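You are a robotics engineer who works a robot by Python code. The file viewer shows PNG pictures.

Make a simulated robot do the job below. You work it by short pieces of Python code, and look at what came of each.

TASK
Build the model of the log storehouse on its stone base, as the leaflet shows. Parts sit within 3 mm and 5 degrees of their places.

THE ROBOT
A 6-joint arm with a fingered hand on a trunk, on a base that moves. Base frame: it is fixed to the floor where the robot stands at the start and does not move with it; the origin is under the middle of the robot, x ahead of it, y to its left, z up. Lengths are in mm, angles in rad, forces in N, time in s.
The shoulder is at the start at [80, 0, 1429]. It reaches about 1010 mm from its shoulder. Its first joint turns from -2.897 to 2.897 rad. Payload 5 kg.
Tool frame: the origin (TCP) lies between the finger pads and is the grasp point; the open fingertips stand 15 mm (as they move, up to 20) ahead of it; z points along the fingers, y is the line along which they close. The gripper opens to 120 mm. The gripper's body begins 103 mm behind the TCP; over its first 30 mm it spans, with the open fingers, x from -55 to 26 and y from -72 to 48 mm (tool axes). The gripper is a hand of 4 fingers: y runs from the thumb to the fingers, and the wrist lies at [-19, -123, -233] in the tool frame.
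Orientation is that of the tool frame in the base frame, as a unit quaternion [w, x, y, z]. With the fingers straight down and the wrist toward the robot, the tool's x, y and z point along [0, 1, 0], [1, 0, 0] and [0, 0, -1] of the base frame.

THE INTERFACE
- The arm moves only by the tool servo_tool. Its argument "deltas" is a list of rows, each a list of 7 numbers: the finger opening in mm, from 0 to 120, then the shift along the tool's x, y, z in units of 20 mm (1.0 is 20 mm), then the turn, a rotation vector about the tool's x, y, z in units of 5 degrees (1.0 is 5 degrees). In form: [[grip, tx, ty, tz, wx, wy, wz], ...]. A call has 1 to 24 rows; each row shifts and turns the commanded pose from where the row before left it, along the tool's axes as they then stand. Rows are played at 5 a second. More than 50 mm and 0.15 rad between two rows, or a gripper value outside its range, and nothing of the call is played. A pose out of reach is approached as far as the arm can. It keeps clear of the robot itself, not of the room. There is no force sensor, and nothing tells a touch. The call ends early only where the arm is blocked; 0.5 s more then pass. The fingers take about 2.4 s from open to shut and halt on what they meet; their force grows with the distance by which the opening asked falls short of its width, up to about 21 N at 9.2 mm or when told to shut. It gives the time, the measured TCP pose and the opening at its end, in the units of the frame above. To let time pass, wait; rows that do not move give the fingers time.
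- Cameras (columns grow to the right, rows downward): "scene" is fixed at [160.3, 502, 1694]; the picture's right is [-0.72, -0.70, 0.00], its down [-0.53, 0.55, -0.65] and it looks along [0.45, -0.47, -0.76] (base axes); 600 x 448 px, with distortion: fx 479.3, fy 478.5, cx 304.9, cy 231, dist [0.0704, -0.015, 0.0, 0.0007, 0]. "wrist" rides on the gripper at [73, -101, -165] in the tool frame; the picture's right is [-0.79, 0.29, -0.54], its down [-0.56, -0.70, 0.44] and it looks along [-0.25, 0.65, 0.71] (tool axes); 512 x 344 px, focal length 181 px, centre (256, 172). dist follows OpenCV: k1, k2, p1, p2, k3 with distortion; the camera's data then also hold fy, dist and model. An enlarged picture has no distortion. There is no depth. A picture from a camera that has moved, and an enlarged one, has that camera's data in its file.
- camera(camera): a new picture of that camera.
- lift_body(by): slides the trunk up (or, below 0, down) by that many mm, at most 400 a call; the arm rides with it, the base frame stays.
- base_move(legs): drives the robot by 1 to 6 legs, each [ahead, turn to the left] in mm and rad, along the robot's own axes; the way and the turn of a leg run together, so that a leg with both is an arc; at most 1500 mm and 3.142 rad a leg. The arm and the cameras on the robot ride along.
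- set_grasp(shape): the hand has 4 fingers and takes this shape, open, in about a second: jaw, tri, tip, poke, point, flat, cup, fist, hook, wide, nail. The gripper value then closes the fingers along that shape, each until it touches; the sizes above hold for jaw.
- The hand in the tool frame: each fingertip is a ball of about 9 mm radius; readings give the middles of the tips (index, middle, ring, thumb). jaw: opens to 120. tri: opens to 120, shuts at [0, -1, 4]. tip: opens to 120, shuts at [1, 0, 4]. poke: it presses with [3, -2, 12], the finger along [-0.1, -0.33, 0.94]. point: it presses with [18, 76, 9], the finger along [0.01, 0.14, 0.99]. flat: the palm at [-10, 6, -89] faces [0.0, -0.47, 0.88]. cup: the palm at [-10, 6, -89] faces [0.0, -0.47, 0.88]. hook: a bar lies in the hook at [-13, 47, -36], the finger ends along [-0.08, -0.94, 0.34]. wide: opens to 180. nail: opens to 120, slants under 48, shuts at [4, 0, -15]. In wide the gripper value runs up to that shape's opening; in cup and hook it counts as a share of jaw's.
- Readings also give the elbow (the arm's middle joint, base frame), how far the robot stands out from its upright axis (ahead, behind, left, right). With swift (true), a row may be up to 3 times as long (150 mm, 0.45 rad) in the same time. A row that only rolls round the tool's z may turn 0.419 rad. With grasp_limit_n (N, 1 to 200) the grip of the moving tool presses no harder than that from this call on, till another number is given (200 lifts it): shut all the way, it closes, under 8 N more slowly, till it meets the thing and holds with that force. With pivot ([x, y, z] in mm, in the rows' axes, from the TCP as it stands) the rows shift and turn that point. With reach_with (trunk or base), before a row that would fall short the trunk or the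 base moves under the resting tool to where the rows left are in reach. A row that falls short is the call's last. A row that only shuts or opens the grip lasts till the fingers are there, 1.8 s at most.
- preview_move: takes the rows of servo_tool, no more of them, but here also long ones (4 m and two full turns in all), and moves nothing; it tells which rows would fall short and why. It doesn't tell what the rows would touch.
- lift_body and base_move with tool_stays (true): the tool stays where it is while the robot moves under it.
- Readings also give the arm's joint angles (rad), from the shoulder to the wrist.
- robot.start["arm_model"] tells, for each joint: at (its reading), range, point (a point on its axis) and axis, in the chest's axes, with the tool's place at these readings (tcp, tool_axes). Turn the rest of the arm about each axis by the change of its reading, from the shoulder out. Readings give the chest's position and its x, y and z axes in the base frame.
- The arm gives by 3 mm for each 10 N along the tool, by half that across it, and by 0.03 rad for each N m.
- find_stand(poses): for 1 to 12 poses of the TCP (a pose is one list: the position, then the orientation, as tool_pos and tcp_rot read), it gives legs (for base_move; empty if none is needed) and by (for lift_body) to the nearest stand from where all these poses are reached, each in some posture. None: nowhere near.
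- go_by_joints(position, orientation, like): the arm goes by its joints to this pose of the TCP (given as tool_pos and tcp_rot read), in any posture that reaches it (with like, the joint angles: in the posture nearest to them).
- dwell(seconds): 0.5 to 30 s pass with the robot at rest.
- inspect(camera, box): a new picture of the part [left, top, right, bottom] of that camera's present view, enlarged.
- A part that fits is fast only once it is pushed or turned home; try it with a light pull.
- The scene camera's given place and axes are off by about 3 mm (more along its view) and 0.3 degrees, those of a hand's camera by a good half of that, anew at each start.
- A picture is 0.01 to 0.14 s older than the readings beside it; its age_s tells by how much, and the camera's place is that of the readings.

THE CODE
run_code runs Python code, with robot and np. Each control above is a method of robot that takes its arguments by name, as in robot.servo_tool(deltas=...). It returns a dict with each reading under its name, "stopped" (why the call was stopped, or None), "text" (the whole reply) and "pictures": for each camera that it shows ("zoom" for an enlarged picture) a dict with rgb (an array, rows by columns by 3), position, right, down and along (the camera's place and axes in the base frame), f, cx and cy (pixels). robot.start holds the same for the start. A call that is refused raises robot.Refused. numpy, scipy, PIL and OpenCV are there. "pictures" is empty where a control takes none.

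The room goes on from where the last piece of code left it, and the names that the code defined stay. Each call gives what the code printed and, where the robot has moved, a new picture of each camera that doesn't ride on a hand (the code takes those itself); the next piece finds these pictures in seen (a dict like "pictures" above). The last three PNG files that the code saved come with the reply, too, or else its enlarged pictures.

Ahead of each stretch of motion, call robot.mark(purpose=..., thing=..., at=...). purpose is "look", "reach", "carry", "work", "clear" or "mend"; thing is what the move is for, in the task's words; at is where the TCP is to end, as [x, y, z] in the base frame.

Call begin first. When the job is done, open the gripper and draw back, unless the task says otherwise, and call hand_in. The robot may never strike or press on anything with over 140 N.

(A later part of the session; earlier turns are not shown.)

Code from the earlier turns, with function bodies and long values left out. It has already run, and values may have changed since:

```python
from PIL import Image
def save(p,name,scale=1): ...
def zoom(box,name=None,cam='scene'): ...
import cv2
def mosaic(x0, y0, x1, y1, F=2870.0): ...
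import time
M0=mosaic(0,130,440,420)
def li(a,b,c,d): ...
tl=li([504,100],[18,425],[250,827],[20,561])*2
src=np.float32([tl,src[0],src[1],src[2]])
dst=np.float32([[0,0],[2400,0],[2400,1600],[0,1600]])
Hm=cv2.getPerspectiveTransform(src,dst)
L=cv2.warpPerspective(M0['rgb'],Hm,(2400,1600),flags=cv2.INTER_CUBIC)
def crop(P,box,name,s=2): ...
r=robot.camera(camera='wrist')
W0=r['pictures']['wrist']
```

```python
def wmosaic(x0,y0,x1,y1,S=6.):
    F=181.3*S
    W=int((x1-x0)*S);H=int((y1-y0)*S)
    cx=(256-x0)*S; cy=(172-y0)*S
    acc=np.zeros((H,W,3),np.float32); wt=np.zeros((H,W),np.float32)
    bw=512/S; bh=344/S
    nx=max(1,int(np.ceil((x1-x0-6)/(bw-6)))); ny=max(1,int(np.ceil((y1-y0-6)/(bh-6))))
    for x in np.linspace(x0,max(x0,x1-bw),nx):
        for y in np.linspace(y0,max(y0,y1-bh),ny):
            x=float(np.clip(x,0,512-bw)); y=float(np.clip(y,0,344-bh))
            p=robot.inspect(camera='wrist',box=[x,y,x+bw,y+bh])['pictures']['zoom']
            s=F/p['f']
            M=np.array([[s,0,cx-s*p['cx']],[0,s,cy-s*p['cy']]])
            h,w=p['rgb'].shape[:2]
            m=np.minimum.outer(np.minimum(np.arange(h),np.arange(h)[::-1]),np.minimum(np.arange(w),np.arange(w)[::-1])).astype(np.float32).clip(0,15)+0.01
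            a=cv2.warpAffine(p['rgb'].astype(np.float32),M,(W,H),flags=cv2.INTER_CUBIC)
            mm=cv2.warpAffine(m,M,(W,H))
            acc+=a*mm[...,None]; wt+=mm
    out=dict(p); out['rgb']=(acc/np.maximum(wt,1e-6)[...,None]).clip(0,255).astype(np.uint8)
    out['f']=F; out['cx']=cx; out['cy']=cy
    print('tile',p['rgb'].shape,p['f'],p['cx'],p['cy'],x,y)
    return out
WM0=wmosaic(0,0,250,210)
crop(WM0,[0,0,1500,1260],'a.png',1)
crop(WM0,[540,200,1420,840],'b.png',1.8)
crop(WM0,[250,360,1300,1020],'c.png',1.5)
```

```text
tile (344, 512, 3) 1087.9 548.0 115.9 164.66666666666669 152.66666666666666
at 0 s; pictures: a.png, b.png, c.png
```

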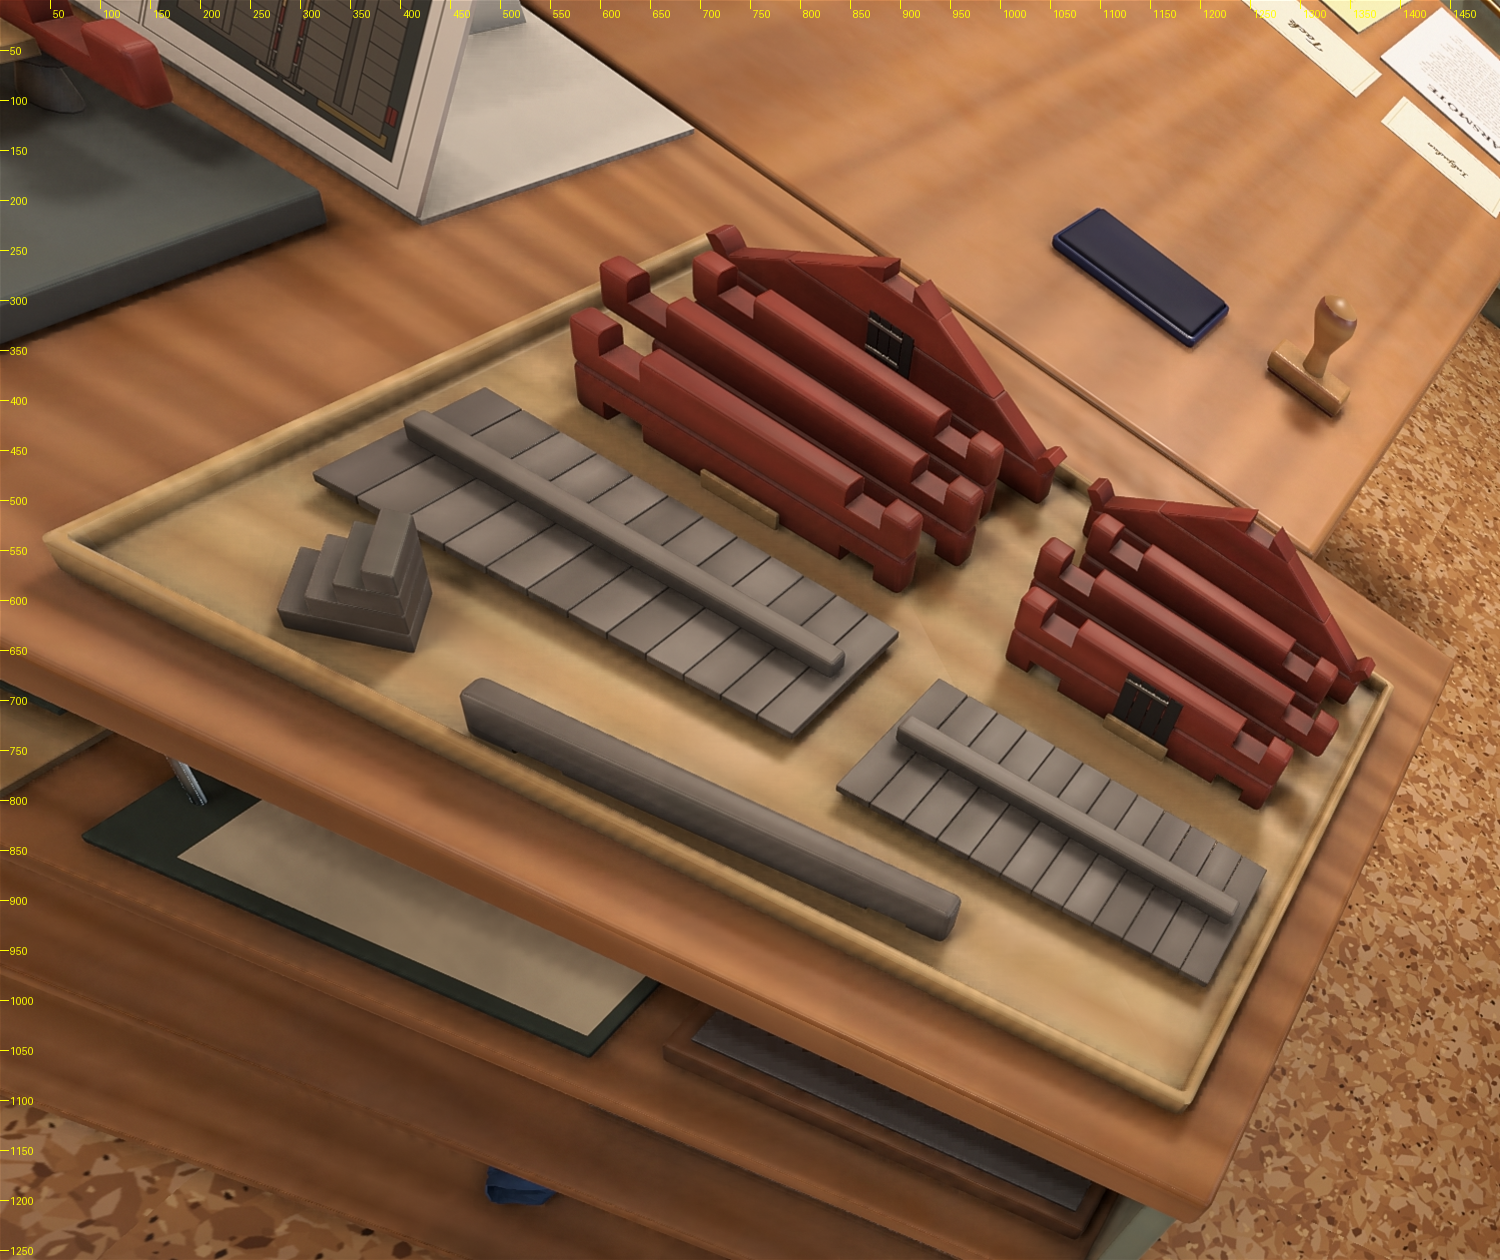

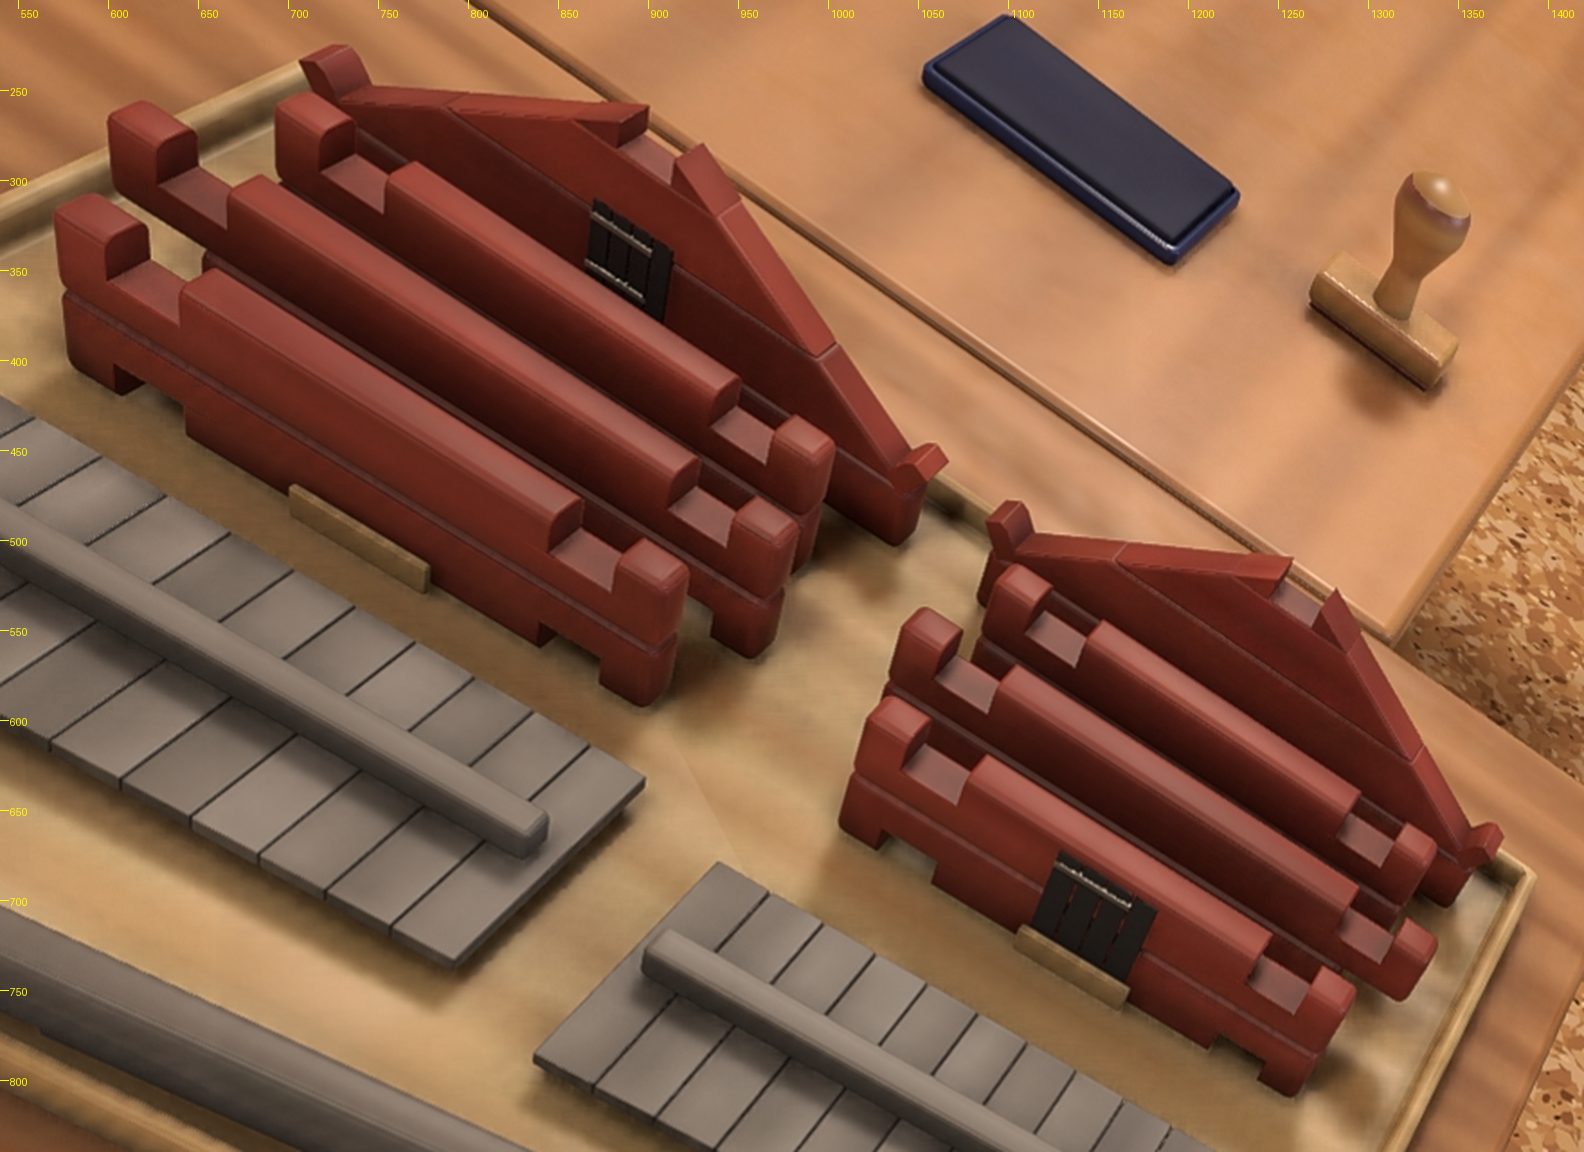

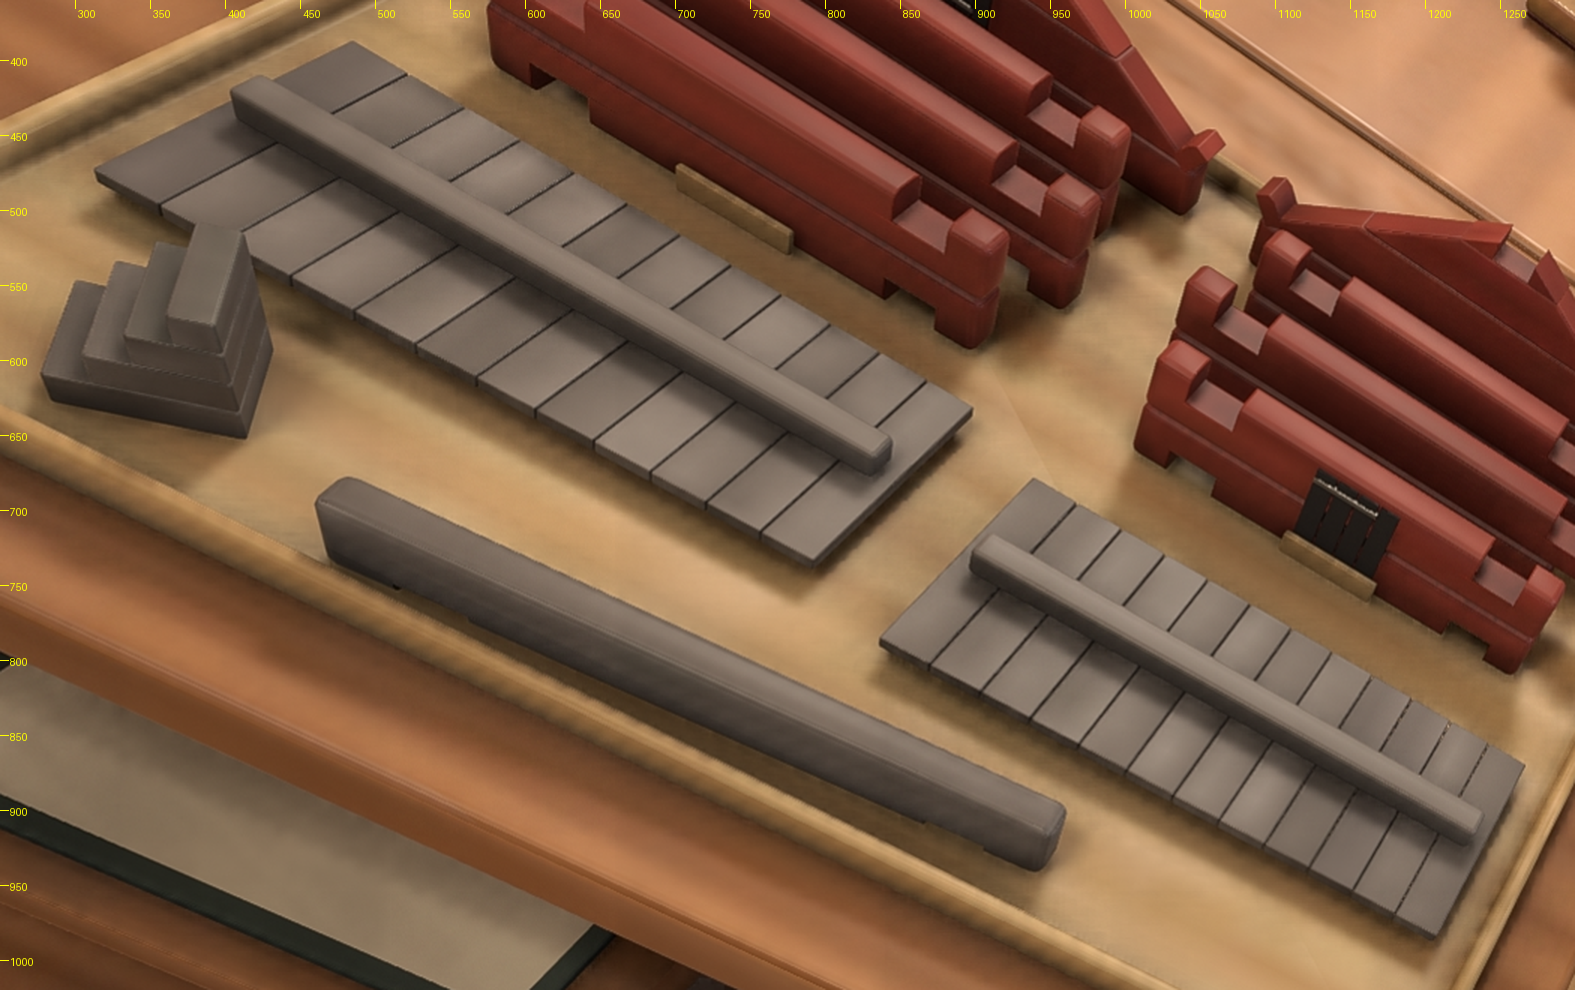

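```python
np.set_printoptions(precision=1,suppress=True,linewidth=160)
from scipy.spatial.transform import Rotation as Rot
from scipy.optimize import least_squares
def Rc(P):
    R=np.array([P['right'],P['down'],P['along']]).T
    u,s,v=np.linalg.svd(R); return u@v
def ray(P,uv):
    d=Rc(P)@np.array([(uv[0]-P['cx'])/P['f'],(uv[1]-P['cy'])/P['f'],1.]); return d/np.linalg.norm(d)
def proj(P,X):
    q=(np.asarray(X,float)-P['position'])@Rc(P)
    return np.stack([q[...,0]/q[...,2]*P['f']+P['cx'],q[...,1]/q[...,2]*P['f']+P['cy']],-1)
def onz(P,uv,z):
    d=ray(P,uv); return P['position']+d*(z-P['position'][2])/d[2]
def tri(*obs):
    A=np.zeros((3,3));b=np.zeros(3)
    for P,uv in obs:
        d=ray(P,uv); M=np.eye(3)-np.outer(d,d); A+=M; b+=M@P['position']
    X=np.linalg.solve(A,b)
    e=[np.linalg.norm(np.cross(X-P['position'],ray(P,uv))) for P,uv in obs]
    return X,max(e)
def C(x0,y0,s): return lambda u,v:np.array([x0+u/s-0.5,y0+v/s-0.5])
sc=C(1660,240,1.8); wc=C(250,360,1.5); sa=C(1350,290,2.4); sb=C(1670,60,2.4); wb=C(540,200,1.8); sB=C(1020,860,1.7); wa=C(0,0,1)
pairs={
'R1 +-':(sc(547,508),wc(972,409)),'R1 --':(sc(845,680),wc(813,560)),'R1 -+':(sc(366,1190),wc(95,171)),'R1 ++':(sc(61,991),wc(352,42)),
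'R2 +-':(sc(1066,57),wc(1524,766)),'R2 --':(sc(1354,203),wc(1435,934)),'R2 -+':(sc(955,636),wc(880,639)),'R2 ++':(sc(657,467),wc(1034,478)),
'G1 ++':(sa(385,199),wb(648,105)),'G1 -+':(sa(449,235),wb(620,122)),'G1 +-':(sa(443,151),wb(703,144)),'G1 --':(sa(510,187),wb(675,160)),
'G2 ++':(sb(347,142),wb(1293,557)),'G2 -+':(sb(409,175),wb(1277,580)),'G2 +-':(sb(397,100),wb(1337,589)),'G2 --':(sb(459,133),wb(1321,611)),
'S bl':(sc(580,989),wc(244,230)),'S br':(sc(734,1011),wc(217,323)),'S fl':(sc(578,1020),wc(196,223)),'S fr':(sc(731,1043),wc(168,316)),
'S bottom fr':(sc(700,1251),wc(51,401)),
'A3 notch1 -x,-y':(sa(857,850),wb(180,323)),'A3 notch2 -x,-y':(sa(1249,476),wb(613,592)),
'A3 notch1 -x,+y':(sa(791,917),wb(108,281)),'A3 notch2 -x,+y':(sa(1188,538),wb(552,552)),
'B3 n1 -x,-y':(sb(806,718),wb(959,805)),'B3 n2 -x,-y':(sb(1136,403),wb(1296,1012)),
'leaflet corner':(np.array([698*2,425*2]),wa(419,219)),
}
for k,(a,b) in pairs.items():
    X,e=tri((M0,a),(WM0,b)); print(k,X,round(e,2))
```

```text
R1 +- [ 702.  -140.6  769.4] 1.66
R1 -- [ 616.3 -149.9  768.2] 2.16
R1 -+ [595.9  33.8 768.5] 1.19
R1 ++ [681.2  42.9 770. ] 1.36
R2 +- [ 712.2 -353.1  769.3] 2.06
R2 -- [ 626.6 -362.6  768.3] 2.59
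R2 -+ [ 606.5 -179.   767.3] 1.83
R2 ++ [ 692.4 -169.6  769. ] 1.98
G1 ++ [856.  -22.5 838.5] 1.71
G1 -+ [841.4 -24.4 838.4] 1.71
G1 +- [858.3 -38.2 837.9] 1.85
G1 -- [842.8 -40.1 838.4] 1.98
G2 ++ [ 879.3 -230.   838.4] 2.14
G2 -+ [ 864.7 -232.   837.8] 2.22
G2 +- [ 881.4 -246.1  837.9] 2.11
G2 -- [ 866.5 -247.7  837.6] 2.25
S bl [584.4 -20.3 800.5] 1.67
S br [556.9 -38.9 800.5] 1.84
S fl [579.  -13.9 800.2] 1.34
S fr [551.8 -32.3 800. ] 1.63
S bottom fr [537.1  -9.5 759.5] 1.11
A3 notch1 -x,-y [716.    0.5 796.5] 1.59
A3 notch2 -x,-y [ 728.4 -108.9  795.9] 1.76
A3 notch1 -x,+y [714.4  17.7 795.2] 1.7
A3 notch2 -x,+y [727.1 -91.6 795. ] 2.43
B3 n1 -x,-y [ 739.6 -208.   795.7] 2.15
B3 n2 -x,-y [ 751.3 -316.5  796.5] 2.47
leaflet corner [753.3 140.  757.4] 2.28
at 0 s; pictures: none, as the robot has not moved
```

```python
MH=mosaic(490,30,600,150)
crop(MH,[0,0,MH['rgb'].shape[1],MH['rgb'].shape[0]],'a.png',1.8)
def pose(r):
    q=r['tcp_rot']; return np.array(r['tool_pos'],float),Rot.from_quat([q[1],q[2],q[3],q[0]]).as_matrix()
p0,R0=pose(robot.start)
print(robot.start['tool_pos'],robot.start['tcp_rot'])
for t in robot.start['fingertips']:
    X=p0+R0@np.array(t); print(X,proj(MH,X),proj(WM0,X)/6)
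print(R0.T@(W0['position']-p0), np.round(R0.T@Rc(W0),4).tolist())
# top views
def ortho(P,z,x0,x1,y0,y1,s=4):
    xs=np.arange(x1,x0,-1/s); ys=np.arange(y1,y0,-1/s)
    X=np.stack(list(np.meshgrid(xs,ys,indexing='ij'))+[np.full((len(xs),len(ys)),z)],-1)
    uv=proj(P,X).astype(np.float32)
    return cv2.remap(P['rgb'],uv[...,0],uv[...,1],cv2.INTER_CUBIC)
Image.fromarray(ortho(M0,756,450,950,-420,480,1.6)).save('b.png')
```

```text
[396.0, -444.5, 1083.6] [-0.001, 0.706, 0.708, 0.0]
[ 464.  -436.7 1079.1] [ 90.5 448.7] [262.8 167.5]
[ 465.4 -458.3 1078.6] [115.9 423.4] [274.8 175.7]
[ 464.8 -480.4 1083.1] [151.2 388.6] [288.6 183.3]
[ 327.3 -443.5 1081.6] [465.  598.2] [229.4 277.5]
[  74.7 -100.9 -164.7] [[-0.7901, -0.5574, -0.255], [0.2843, -0.7017, 0.6533], [-0.5431, 0.4436, 0.7129]]
at 0 s; pictures: a.png, b.png
```

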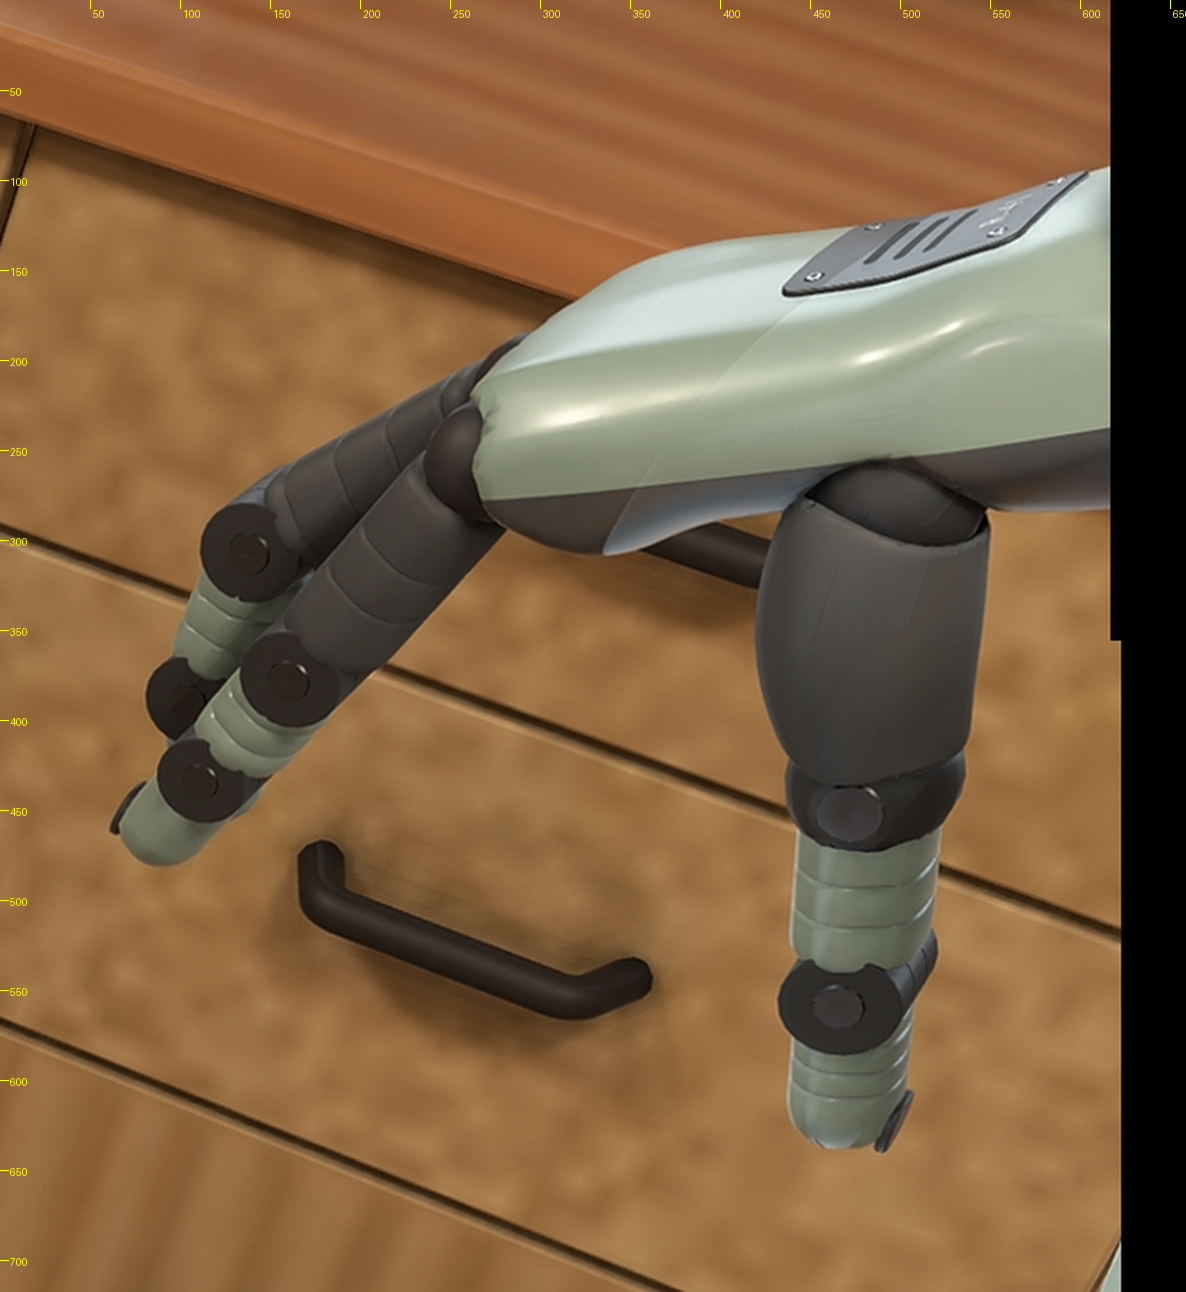

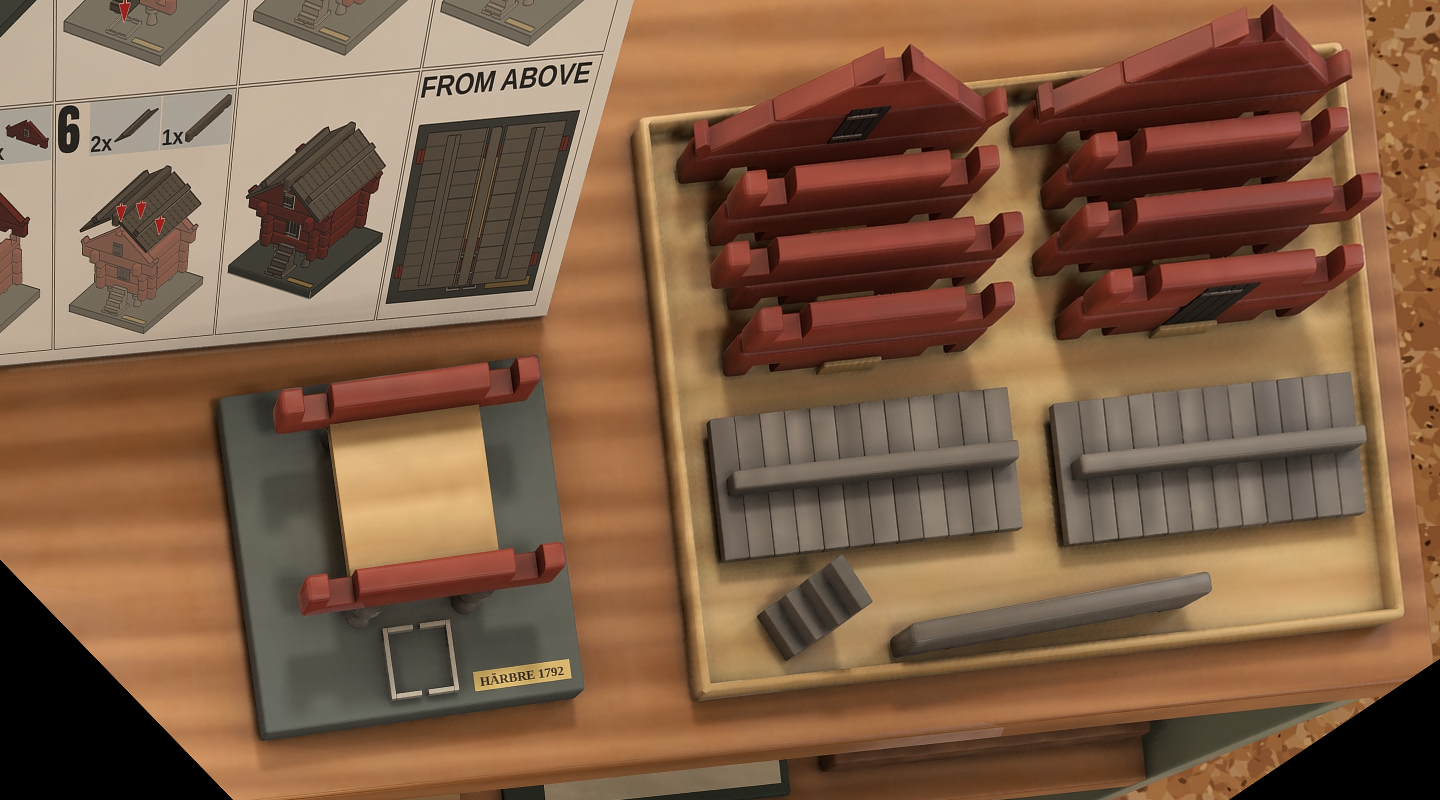

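```python
ch=C(0,0,1.8)
def onplane(P,uv,p,n):
    d=ray(P,uv); return P['position']+d*((p-P['position'])@n)/(d@n)
off=np.array([2,9.])
for nm,uv,xx in [('iMCP',(480,455),8),('iPIP',(289,682),18),('iDIP',(199,782),17),('itip',(163,822),8),('rPIP',(247,553),-26),('rDIP',(188,697),-27),('tIP',(837,1005),11),('tMCP',(849,813),13),('ttip',(845,1095),1),('tCMC',(895,520),0)]:
    X=onplane(MH,ch(*uv)-off,p0+R0@np.array([xx,0,0]),R0[:,0]); print(nm,R0.T@(X-p0))
am=robot.start['arm_model']
Jp=np.array(am['point']);Ja=np.array(am['axis']);q0=np.array(am['at']);Jr=np.array(am['range'])
T0=np.array(am['tcp']); A0=np.array(am['tool_axes']).T
def fk(q,full=False):
    R=np.eye(3);t=np.zeros(3);pts=[]
    for i in range(7):
        pts.append(R@Jp[i]+t)
        if i==2: continue
        Ri=Rot.from_rotvec(Ja[i]/np.linalg.norm(Ja[i])*(q[i]-q0[i])).as_matrix()
        t=t+R@(Jp[i]-Ri@Jp[i]); R=R@Ri
    if full: return R@T0+t,R@A0,pts
    return R@T0+t,R@A0
idx=[0,1,3,4,5,6]
def ik(p,R,chest,hd,qi):
    Rz=Rot.from_euler('z',hd).as_matrix()
    pl=Rz.T@(p-chest); Rl=Rz.T@R
    def f(x):
        q=np.zeros(7);q[idx]=x; a,B=fk(q)
        return np.r_[(a-pl),200*Rot.from_matrix(Rl.T@B).as_rotvec()]
    s=least_squares(f,np.clip(np.array(qi)[idx],Jr[idx,0]+1e-4,Jr[idx,1]-1e-4),bounds=(Jr[idx,0],Jr[idx,1]))
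    q=np.zeros(7);q[idx]=s.x; return q,np.linalg.norm(s.fun)
Rdown=np.array([[0,1,0],[1,0,0],[0,0,-1.]]).T
def Ryaw(deg,lean=0):
    return Rot.from_euler('z',deg,degrees=True).as_matrix()@Rdown@Rot.from_euler('x',lean,degrees=True).as_matrix()
for k,uv in dict(fl=(825,1255),fr=(1425,525),bl=(64,680)).items(): print(k,onz(M0,sB(*uv),770))
for k,uv in dict(f1=(701,870),f2=(761,800),f3=(1055,470),f4=(1108,410),b1=(297,568),b2=(355,510),b3=(657,207),b4=(710,148)).items(): print(k,onz(M0,sB(*uv),810))
print('table edge',onz(M0,(1700,1730),756),onz(M0,(2630,420),756))
```

```text
iMCP [  8.   37.4 -90.9]
iPIP [ 18.   52.2 -40.7]
iDIP [ 17.   62.1 -13.1]
itip [ 8.  68.9  4. ]
rPIP [-26.   82.9 -35.7]
rDIP [-27.   84.4  -1.4]
tIP [ 11.  -62.5 -20.5]
tMCP [ 13.  -49.8 -57.4]
ttip [  1.  -69.3   2.1]
tCMC [   0.   -32.4 -103.7]
fl [487.8 315.5 770. ]
fr [514.3 121.1 770. ]
bl [692.7 344.8 770. ]
f1 [547.7 289.8 810. ]
f2 [550.4 272.  810. ]
f3 [562.4 181.3 810. ]
f4 [564.7 163.9 810. ]
b1 [656.3 303.8 810. ]
b2 [658.4 287.4 810. ]
b3 [670.  196.7 810. ]
b4 [673.3 178.9 810. ]
table edge [415.3 297.8 756. ] [ 532.4 -405.9  756. ]
at 0 s; pictures: none, as the robot has not moved
```

```python
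from scipy.ndimage import map_coordinates, gaussian_filter
from PIL import ImageDraw
D=dict(T=15.,H=24.,Lh=78.5,S=55.,Nw=17.3,r=3.,J=24.)
E3=np.eye(3)
def seg(A,B,n=None,step=4.):
    A=np.array(A,float);B=np.array(B,float)
    n=n or max(2,int(round(np.linalg.norm(B-A)/step)))
    t=(np.arange(n)+0.5)/n; t=0.5+(t-0.5)*0.9
    d=(B-A)/np.linalg.norm(B-A)
    return A+np.outer(t,B-A),np.tile(d,(n,1))
class Model:
    def __init__(s): s.P=[];s.Dv=[];s.r=[];s.n1=[];s.n2=[];s.boxes=[];s.poly=[]
    def add(s,A,B,n,r=0.,n1=(0,0,0),n2=(0,0,0)):
        P,d=seg(A,B,n); s.P.append(P);s.Dv.append(d);s.r.append(np.full(len(P),r));s.n1.append(np.tile(np.array(n1,float),(len(P),1)));s.n2.append(np.tile(np.array(n2,float),(len(P),1)))
    def box(s,lo,hi):
        lo=np.array(lo,float);hi=np.array(hi,float)
        s.poly.append((np.r_[E3,-E3],np.r_[hi,-lo]))
    def done(s):
        for k in ['P','Dv','r','n1','n2']: setattr(s,k,np.concatenate(getattr(s,k)))
        return s
def add_log(m,u0,u1,w0,w1,T,r,top=(),bot=(),Nw=17.3,nd=12.,topfree=True,botfree=True):
    h=T/2
    for side,notch,w,sg,free in [('t',top,w1,1,topfree),('b',bot,w0,-1,botfree)]:
        cuts=[u0+r]+[x for c in sorted(notch) for x in (c-Nw/2,c+Nw/2)]+[u1-r]
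        ns=[3,20,3] if len(notch)==2 else [24]
        if free:
            for i in range(0,len(cuts),2):
                for sv in (1,-1):
                    m.add([cuts[i],sv*(h-r),w-sg*r],[cuts[i+1],sv*(h-r),w-sg*r],ns[i//2],r,[0,sv,0],[0,0,sg])
            for ue,su in ((u0,-1),(u1,1)):
                m.add([ue-su*r,-(h-r),w-sg*r],[ue-su*r,h-r,w-sg*r],4,r,[su,0,0],[0,0,sg])
        for c in notch:
            wf=w-sg*nd
            for sv in (1,-1):
                m.add([c-Nw/2,sv*h,wf],[c+Nw/2,sv*h,wf],5)
            for su in (1,-1):
                ue=c+su*Nw/2
                m.add([ue,-h,wf],[ue,h,wf],5)
                m.add([ue,-(h-r),w],[ue,h-r,w],4)
                for sv in (1,-1): m.add([ue,sv*h,wf],[ue,sv*h,w-sg*r],3)
        cuts[0]=u0;cuts[-1]=u1
        wm=w-sg*nd if len(notch) else (w0+w1)/2
        for i in range(0,len(cuts),2):
            a,b=cuts[i],cuts[i+1]
            N=[E3[0],-E3[0],E3[1],-E3[1],sg*E3[2],-sg*E3[2]]; c_=[b,-a,h,h,sg*w,-sg*wm]
            for sv in (1,-1):
                N.append(np.array([0,sv,sg])/2**.5); c_.append((h-r+sg*w-r)/2**.5+r*0.93)
            for su,ue,isend in ((1,b,b==u1),(-1,a,a==u0)):
                if isend:
                    N.append(np.array([su,0,sg])/2**.5); c_.append((su*ue-r+sg*w-r)/2**.5+r*0.93)
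                    for sv in (1,-1):
                        N.append(np.array([su,sv,0])/2**.5); c_.append((su*ue-r+h-r)/2**.5+r*0.93)
            m.poly.append((np.array(N),np.array(c_)))
    for ue,su in ((u0,-1),(u1,1)):
        for sv in (1,-1):
            m.add([ue-su*r,sv*(h-r),w0+r],[ue-su*r,sv*(h-r),w1-r],5,r,[su,0,0],[0,sv,0])
def wall(D,J=0):
    m=Model();T,H,Lh,S,Nw,r=[D[k] for k in ['T','H','Lh','S','Nw','r']]
    nd=D.get('nd',H/2)
    add_log(m,-Lh,Lh,0,H,T,r,bot=(-S,S),Nw=Nw,nd=nd,topfree=False)
    add_log(m,-Lh,Lh+J,H,2*H,T,r,top=(-S,S+J),Nw=Nw,nd=nd,botfree=False)
    if J:
        for sv in (1,-1): m.add([Lh+2,sv*(T/2-r),H+r],[Lh+J-r,sv*(T/2-r),H+r],5,r,[0,sv,0],[0,0,-1])
        m.add([Lh+J-r,-(T/2-r),H+r],[Lh+J-r,(T/2-r),H+r],4,r,[1,0,0],[0,0,-1])
    return m.done()
def sill(D):
    m=Model();T,H,Lh,S,Nw,r=[D[k] for k in ['T','H','Lh','S','Nw','r']]
    add_log(m,-Lh,Lh,0,H,T,r,top=(-S,S),Nw=Nw,nd=D.get('nd',H/2))
    return m.done()
def RZ(deg): return Rot.from_euler('z',deg,degrees=True).as_matrix()
def pts(m,R,t,cam):
    # world edge points, directions, silhouette flag
    c=R.T@(cam-t); v=m.P-c; v/=np.linalg.norm(v,axis=1)[:,None]
    n=np.cross(m.Dv,v); n/=np.linalg.norm(n,axis=1)[:,None]+1e-9
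    sg=np.sign(np.sum(n*(m.n1+m.n2),1)); n*=sg[:,None]
    ok=(m.r==0)|((np.sum(n*m.n1,1)>-0.02)&(np.sum(n*m.n2,1)>-0.02))
    P=m.P+n*m.r[:,None]
    return P@R.T+t,m.Dv@R.T,ok
def occluded(X,cam,bodies,eps=0.45):
    occ=np.zeros(len(X),bool)
    for m,R,t in bodies:
        o=(X-t)@R; d=(cam-X)@R
        for N,c in m.poly:
            num=(c-eps)[None,:]-o@N.T; den=d@N.T
            with np.errstate(divide='ignore',invalid='ignore'): tt=num/den
            tin=np.where(den<0,tt,-np.inf).max(1).clip(0,None); tout=np.where(den>0,tt,np.inf).min(1).clip(None,1)
            occ|=tin<tout
    return occ
def prep(P,sig=1.0):
    if 'g' not in P:
        a=np.sqrt(P['rgb'].astype(np.float32)/255)*255
        P['g']=np.stack([gaussian_filter(a[...,k],sig) for k in range(3)],-1)
    return P['g']
def search(P,uv,nrm,rng,thr=2.0):
    g=prep(P); s=np.arange(-rng-1,rng+1.01,0.5)
    tg=np.stack([nrm[:,1],-nrm[:,0]],1)
    prof=0
    for k in (-2,0,2):
        q=uv[:,None,:]+s[None,:,None]*nrm[:,None,:]+k*tg[:,None,:]
        prof=prof+np.stack([map_coordinates(g[...,c],[q[...,1],q[...,0]],order=1,mode='nearest') for c in range(3)],-1)/3
    gr=np.linalg.norm(prof[:,2:]-prof[:,:-2],axis=2); s=s[1:-1]
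    loc=(gr[:,1:-1]>=gr[:,:-2])&(gr[:,1:-1]>=gr[:,2:])
    sc_=gr[:,1:-1]*loc*np.exp(-0.5*(s[1:-1]/(0.8*rng))**2)
    j=sc_.argmax(1)+1; i=np.arange(len(uv))
    a,b,c=gr[i,j-1],gr[i,j],gr[i,j+1]
    dj=0.5*(a-c)/np.minimum(a-2*b+c,-1e-6)
    H,W=g.shape[:2]
    ok=(sc_.max(1)>0)&(b>thr)&(uv[:,0]>3)&(uv[:,1]>3)&(uv[:,0]<W-4)&(uv[:,1]<H-4)
    return s[j]+0.5*dj.clip(-1,1),ok,b
def fit(x0,build,rngs=(8,5,3,2),prior=None,extra=None,verbose=True,mask=None):
    # build(x)-> list of (P, [(model,R,t)] fitted, [(model,R,t)] other occluders)
    x=np.array(x0,float)
    for rng in rngs:
        cor=[]
        for vi,(P,bod,oth) in enumerate(build(x)):
            for bi,(m,R,t) in enumerate(bod):
                X,Dw,ok=pts(m,R,t,P['position'])
                ok&=~occluded(X,P['position'],list(bod)+list(oth))
                ok&=((X-P['position'])@Rc(P)[:,2]>20)
                uv=proj(P,X); d=proj(P,X+0.5*Dw)-uv; ln=np.linalg.norm(d,axis=1); 
                ok&=ln>0.12*P['f']/np.linalg.norm(X-P['position'],axis=1)
                d/=ln[:,None]+1e-9
                if 'mask' in P:
                    H,W=P['mask'].shape; ok&=~P['mask'][uv[:,1].clip(0,H-1).astype(int),uv[:,0].clip(0,W-1).astype(int)]
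                ii=np.where(ok)[0]
                if len(ii)==0: continue
                nrm=np.stack([-d[ii,1],d[ii,0]],1)
                s,k,b=search(P,uv[ii],nrm,rng*P.get('k',1))
                cor.append((vi,bi,ii[k],(uv[ii]+s[:,None]*nrm)[k],nrm[k],np.minimum(b[k]/8,1)/P.get('k',1)))
        def res(x):
            B=build(x); out=[]
            for vi,bi,ii,q,n,w in cor:
                P=B[vi][0]; m,R,t=B[vi][1][bi]
                X=pts(m,R,t,P['position'])[0][ii]
                e=np.sum((proj(P,X)-q)*n,1)*w
                out.append(np.sign(e)*np.sqrt(np.log1p((e/sc0)**2))*sc0)
            if prior is not None: out.append(np.atleast_1d(prior(x)))
            return np.concatenate(out)
        sc0=max(0.6,rng/4)
        s=least_squares(res,x,method='lm',max_nfev=12*(len(x)+1),diff_step=None); x=s.x
    r=res(x); 
    try: sd=np.sqrt(np.diag(np.linalg.inv(s.jac.T@s.jac)))
    except Exception: sd=None
    if verbose: print('n',len(r),'rms',round(float(np.sqrt(np.mean(r**2))),2),'per view',[(vi,bi,len(ii)) for vi,bi,ii,*_ in cor] if len(cor)<9 else '')
    fit.sd=sd
    return x
def overlay(P,bod,name,box=None,s=2,oth=(),marg=40,extra=(),hidden=False):
    U=[]
    for m,R,t in bod:
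        X,Dw,ok=pts(m,R,t,P['position'])
        if not hidden: ok&=~occluded(X,P['position'],list(bod)+list(oth))
        U.append(proj(P,X[ok]))
    H,W=P['rgb'].shape[:2]
    if box is None:
        A=np.concatenate(U); box=[max(0,A[:,0].min()-marg),max(0,A[:,1].min()-marg),min(W,A[:,0].max()+marg),min(H,A[:,1].max()+marg)]
    if s is None: s=min(1300/(box[2]-box[0]),1000/(box[3]-box[1]))
    crop(P,box,name,s); im=Image.open(name); d=ImageDraw.Draw(im); x0,y0=int(box[0]),int(box[1])
    cols=[(0,255,0),(0,255,255),(255,255,0),(255,255,255)]
    for k,u in enumerate(U):
        for a,b in u:
            a=(a-x0+.5)*s;b=(b-y0+.5)*s; d.ellipse([a-1,b-1,a+1,b+1],fill=cols[k%4])
    for X in extra:
        a,b=proj(P,X);a=(a-x0+.5)*s;b=(b-y0+.5)*s; d.line([a-5,b,a+5,b],fill=(255,0,255)); d.line([a,b-5,a,b+5],fill=(255,0,255))
    im.save(name)
def adj(P,d):
    # d: shift (camera axes, mm) and turn (camera axes, mrad)
    Q=dict(P); R=Rc(P); prep(P); Q['g']=P['g']
    Q['position']=P['position']+R@np.array(d[:3]); R=R@Rot.from_rotvec(np.array(d[3:6])*1e-3).as_matrix()
    Q['right'],Q['down'],Q['along']=R.T; return Q
# point bundle first
keys=list(pairs); X0=np.array([tri((M0,pairs[k][0]),(WM0,pairs[k][1]))[0] for k in keys])
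SP=np.array([2.5,2.5,5,4,4,4]); WP=np.array([1.5,1.5,2.5,3,3,3])
def f(x):
    a=adj(M0,x[:6]);b=adj(WM0,x[6:12]);X=x[12:].reshape(-1,3)
    return np.r_[(proj(a,X)-np.array([pairs[k][0] for k in keys])).ravel(),(proj(b,X)-np.array([pairs[k][1] for k in keys])).ravel(),x[:6]/SP,x[6:12]/WP,(X[:8,2]-X[:8,2].mean())/0.3,(X[8:16,2]-X[8:16,2].mean())/0.3]
s=least_squares(f,np.r_[np.zeros(12),X0.ravel()],loss='soft_l1'); print(s.x[:12],np.sqrt(np.mean(s.fun**2)))
dS,dW=s.x[:6],s.x[6:12]
for k,X in zip(keys,s.x[12:].reshape(-1,3)): print(k,X)
```

```text
[ 0.1 -1.  -1.6  1.  -0.7 -3.5 -0.3  0.1  0.4 -3.6  1.2 -0.8] 0.442830313191378
R1 +- [ 703.6 -142.5  767.6]
R1 -- [ 617.1 -151.9  767.5]
R1 -+ [596.7  31.9 767.5]
R1 ++ [682.7  41.3 767.7]
R2 +- [ 714.3 -355.6  767.6]
R2 -- [ 627.9 -364.8  767.6]
R2 -+ [ 607.1 -180.9  767.4]
R2 ++ [ 693.9 -171.5  767.6]
G1 ++ [858.9 -23.9 835.6]
G1 -+ [844.2 -25.8 835.6]
G1 +- [860.9 -39.6 835.5]
G1 -- [845.6 -41.5 835.6]
G2 ++ [ 882.9 -232.1  835.6]
G2 -+ [ 867.8 -233.9  835.5]
G2 +- [ 884.8 -248.1  835.5]
G2 -- [ 869.6 -249.7  835.5]
S bl [585.3 -22.2 799.4]
S br [557.7 -41.  799.7]
S fl [579.8 -15.8 799.2]
S fr [552.5 -34.3 799.3]
S bottom fr [537.7 -11.5 758.7]
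A3 notch1 -x,-y [717.6  -1.2 794.5]
A3 notch2 -x,-y [ 730.1 -110.7  794.2]
A3 notch1 -x,+y [716.   16.1 793.2]
A3 notch2 -x,+y [728.8 -93.4 793.2]
B3 n1 -x,-y [ 741.5 -209.9  794.1]
B3 n2 -x,-y [ 753.5 -318.8  794.8]
leaflet corner [755.1 138.5 754.4]
at 0 s; pictures: none, as the robot has not moved
```

```python
np.set_printoptions(precision=2,suppress=True,linewidth=170)
S0=adj(M0,dS); V0=adj(WM0,dW)
ex=RZ(6.4)[:,0]; ey=RZ(6.4)[:,1]
cA=np.array([723.1,-47.2,758])+7.5*ex; cB=np.array([746.5,-255.7,758])+7.5*ex
names=['A3','A2','A1','B3','B2','B1']
init=[cA,cA+41*ex,cA+82*ex,cB,cB+41*ex,cB+82*ex]
yaw0=[96.4,96.4,96.4,96.4,-83.6,96.4]
isJ=[0,1,0,0,1,0]
def bodies_from(x,DD,z):
    ms=[wall(DD),wall(DD,DD['J'])]
    return [(ms[isJ[i]],RZ(x[3*i+2]),np.array([x[3*i],x[3*i+1],z])) for i in range(6)]
x=np.concatenate([[c[0],c[1],y] for c,y in zip(init,yaw0)])
B=bodies_from(x,D,758)
overlay(S0,B,'a.png',s=None); overlay(V0,B,'b.png',s=None)
```

```text
at 0 s; pictures: a.png, b.png
```

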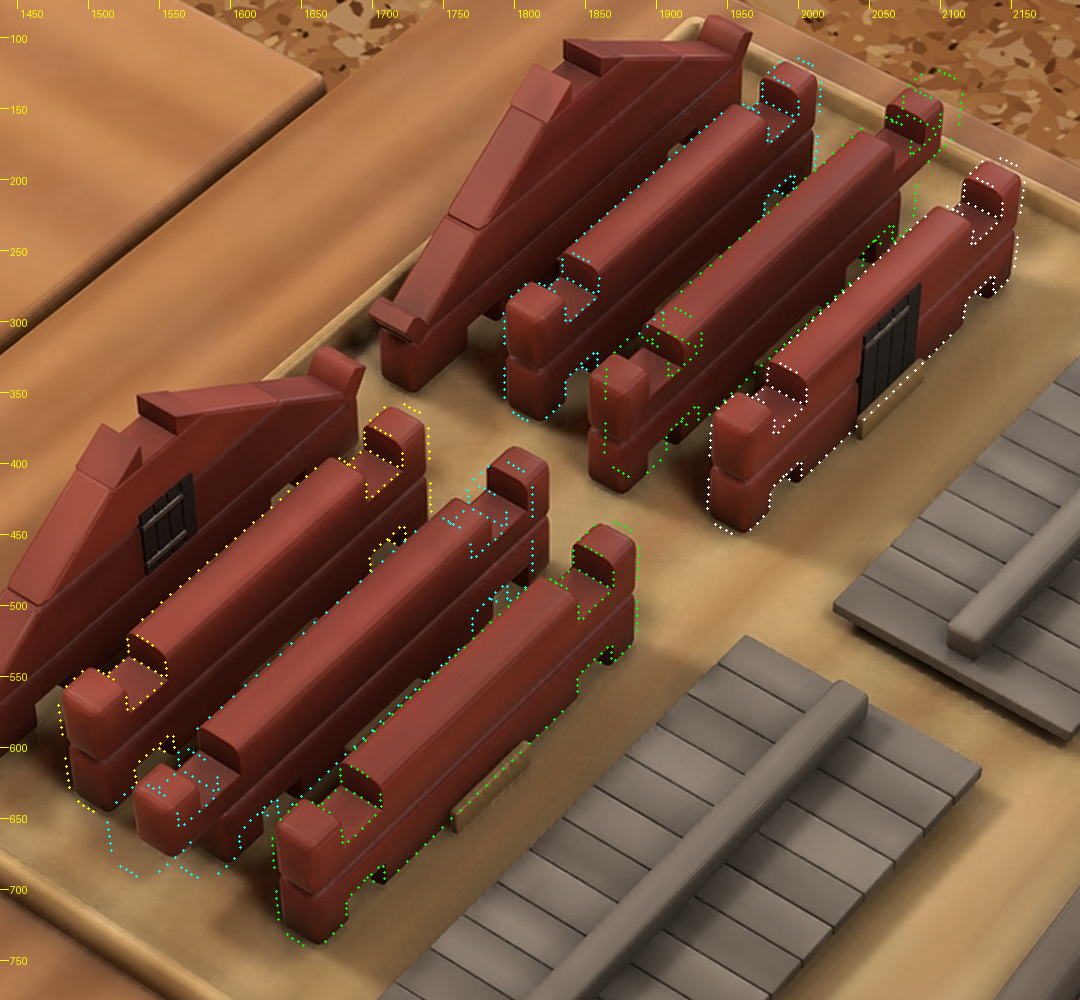

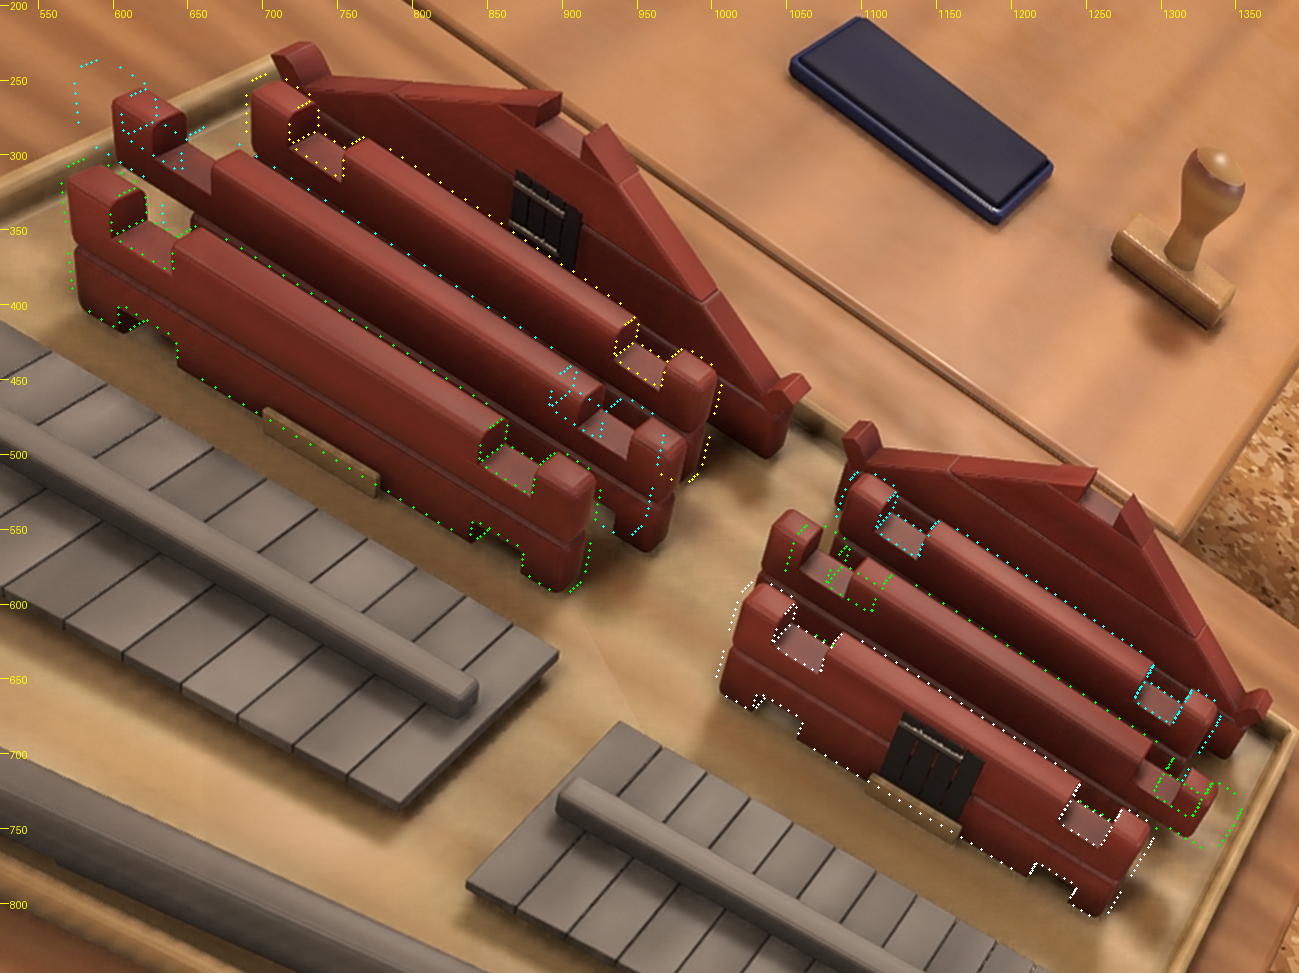

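```python
x[3:5]-=11*ey[:2]; x[12:14]+=11*ey[:2]
dk=['T','H','Lh','S','Nw','r','J','nd']
d0=np.array([15,23.7,77.5,55,17.3,3,22,11.8])
def mkD(v): return dict(zip(dk,v))
_cache={}
def build(v):
    key=tuple(v[19:27])
    if key not in _cache:
        if len(_cache)>50:_cache.clear()
        DD=mkD(v[19:27]); _cache[key]=[wall(DD),wall(DD,DD['J'])]
    ms=_cache[key]
    B=[(ms[isJ[i]],RZ(v[3*i+2]),np.array([v[3*i],v[3*i+1],v[18]])) for i in range(6)]
    return [(adj(M0,v[27:33]),B,[]),(adj(WM0,v[33:39]),B,[])]
v0=np.r_[x,758.3,d0,dS,dW]
t=time.time()
v=fit(v0,build,rngs=(6,3,2),prior=lambda v:np.r_[v[27:33]/SP,v[33:39]/WP]*0.7)
print(time.time()-t); print(v[:18].reshape(6,3),v[18],mkD(v[19:27].round(2)),v[27:33],v[33:39]); print(fit.sd[18:27])
b=build(v); overlay(*b[0][:2],'a.png',s=None); overlay(*b[1][:2],'b.png',s=None)
```

```text
n 1823 rms 0.31 per view 
3.239467144012451
[[ 731.44  -46.9    96.39]
 [ 773.22  -52.33   96.36]
 [ 812.84  -37.9    96.39]
 [ 754.74 -255.1    96.31]
 [ 794.37 -240.72  -83.61]
 [ 836.21 -246.1    96.38]] 759.3422164958331 {'T': np.float64(15.86), 'H': np.float64(23.69), 'Lh': np.float64(76.72), 'S': np.float64(54.87), 'Nw': np.float64(17.36), 'r': np.float64(3.48), 'J': np.float64(24.94), 'nd': np.float64(11.59)} [ 1.07  1.58 -0.71  4.5  -1.65 -0.73] [ 0.41 -0.54  0.52 -3.2   1.39  0.93]
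[4.18 0.12 0.16 0.47 0.33 0.12 0.14 0.17 0.11]
at 0 s; pictures: a.png, b.png
```

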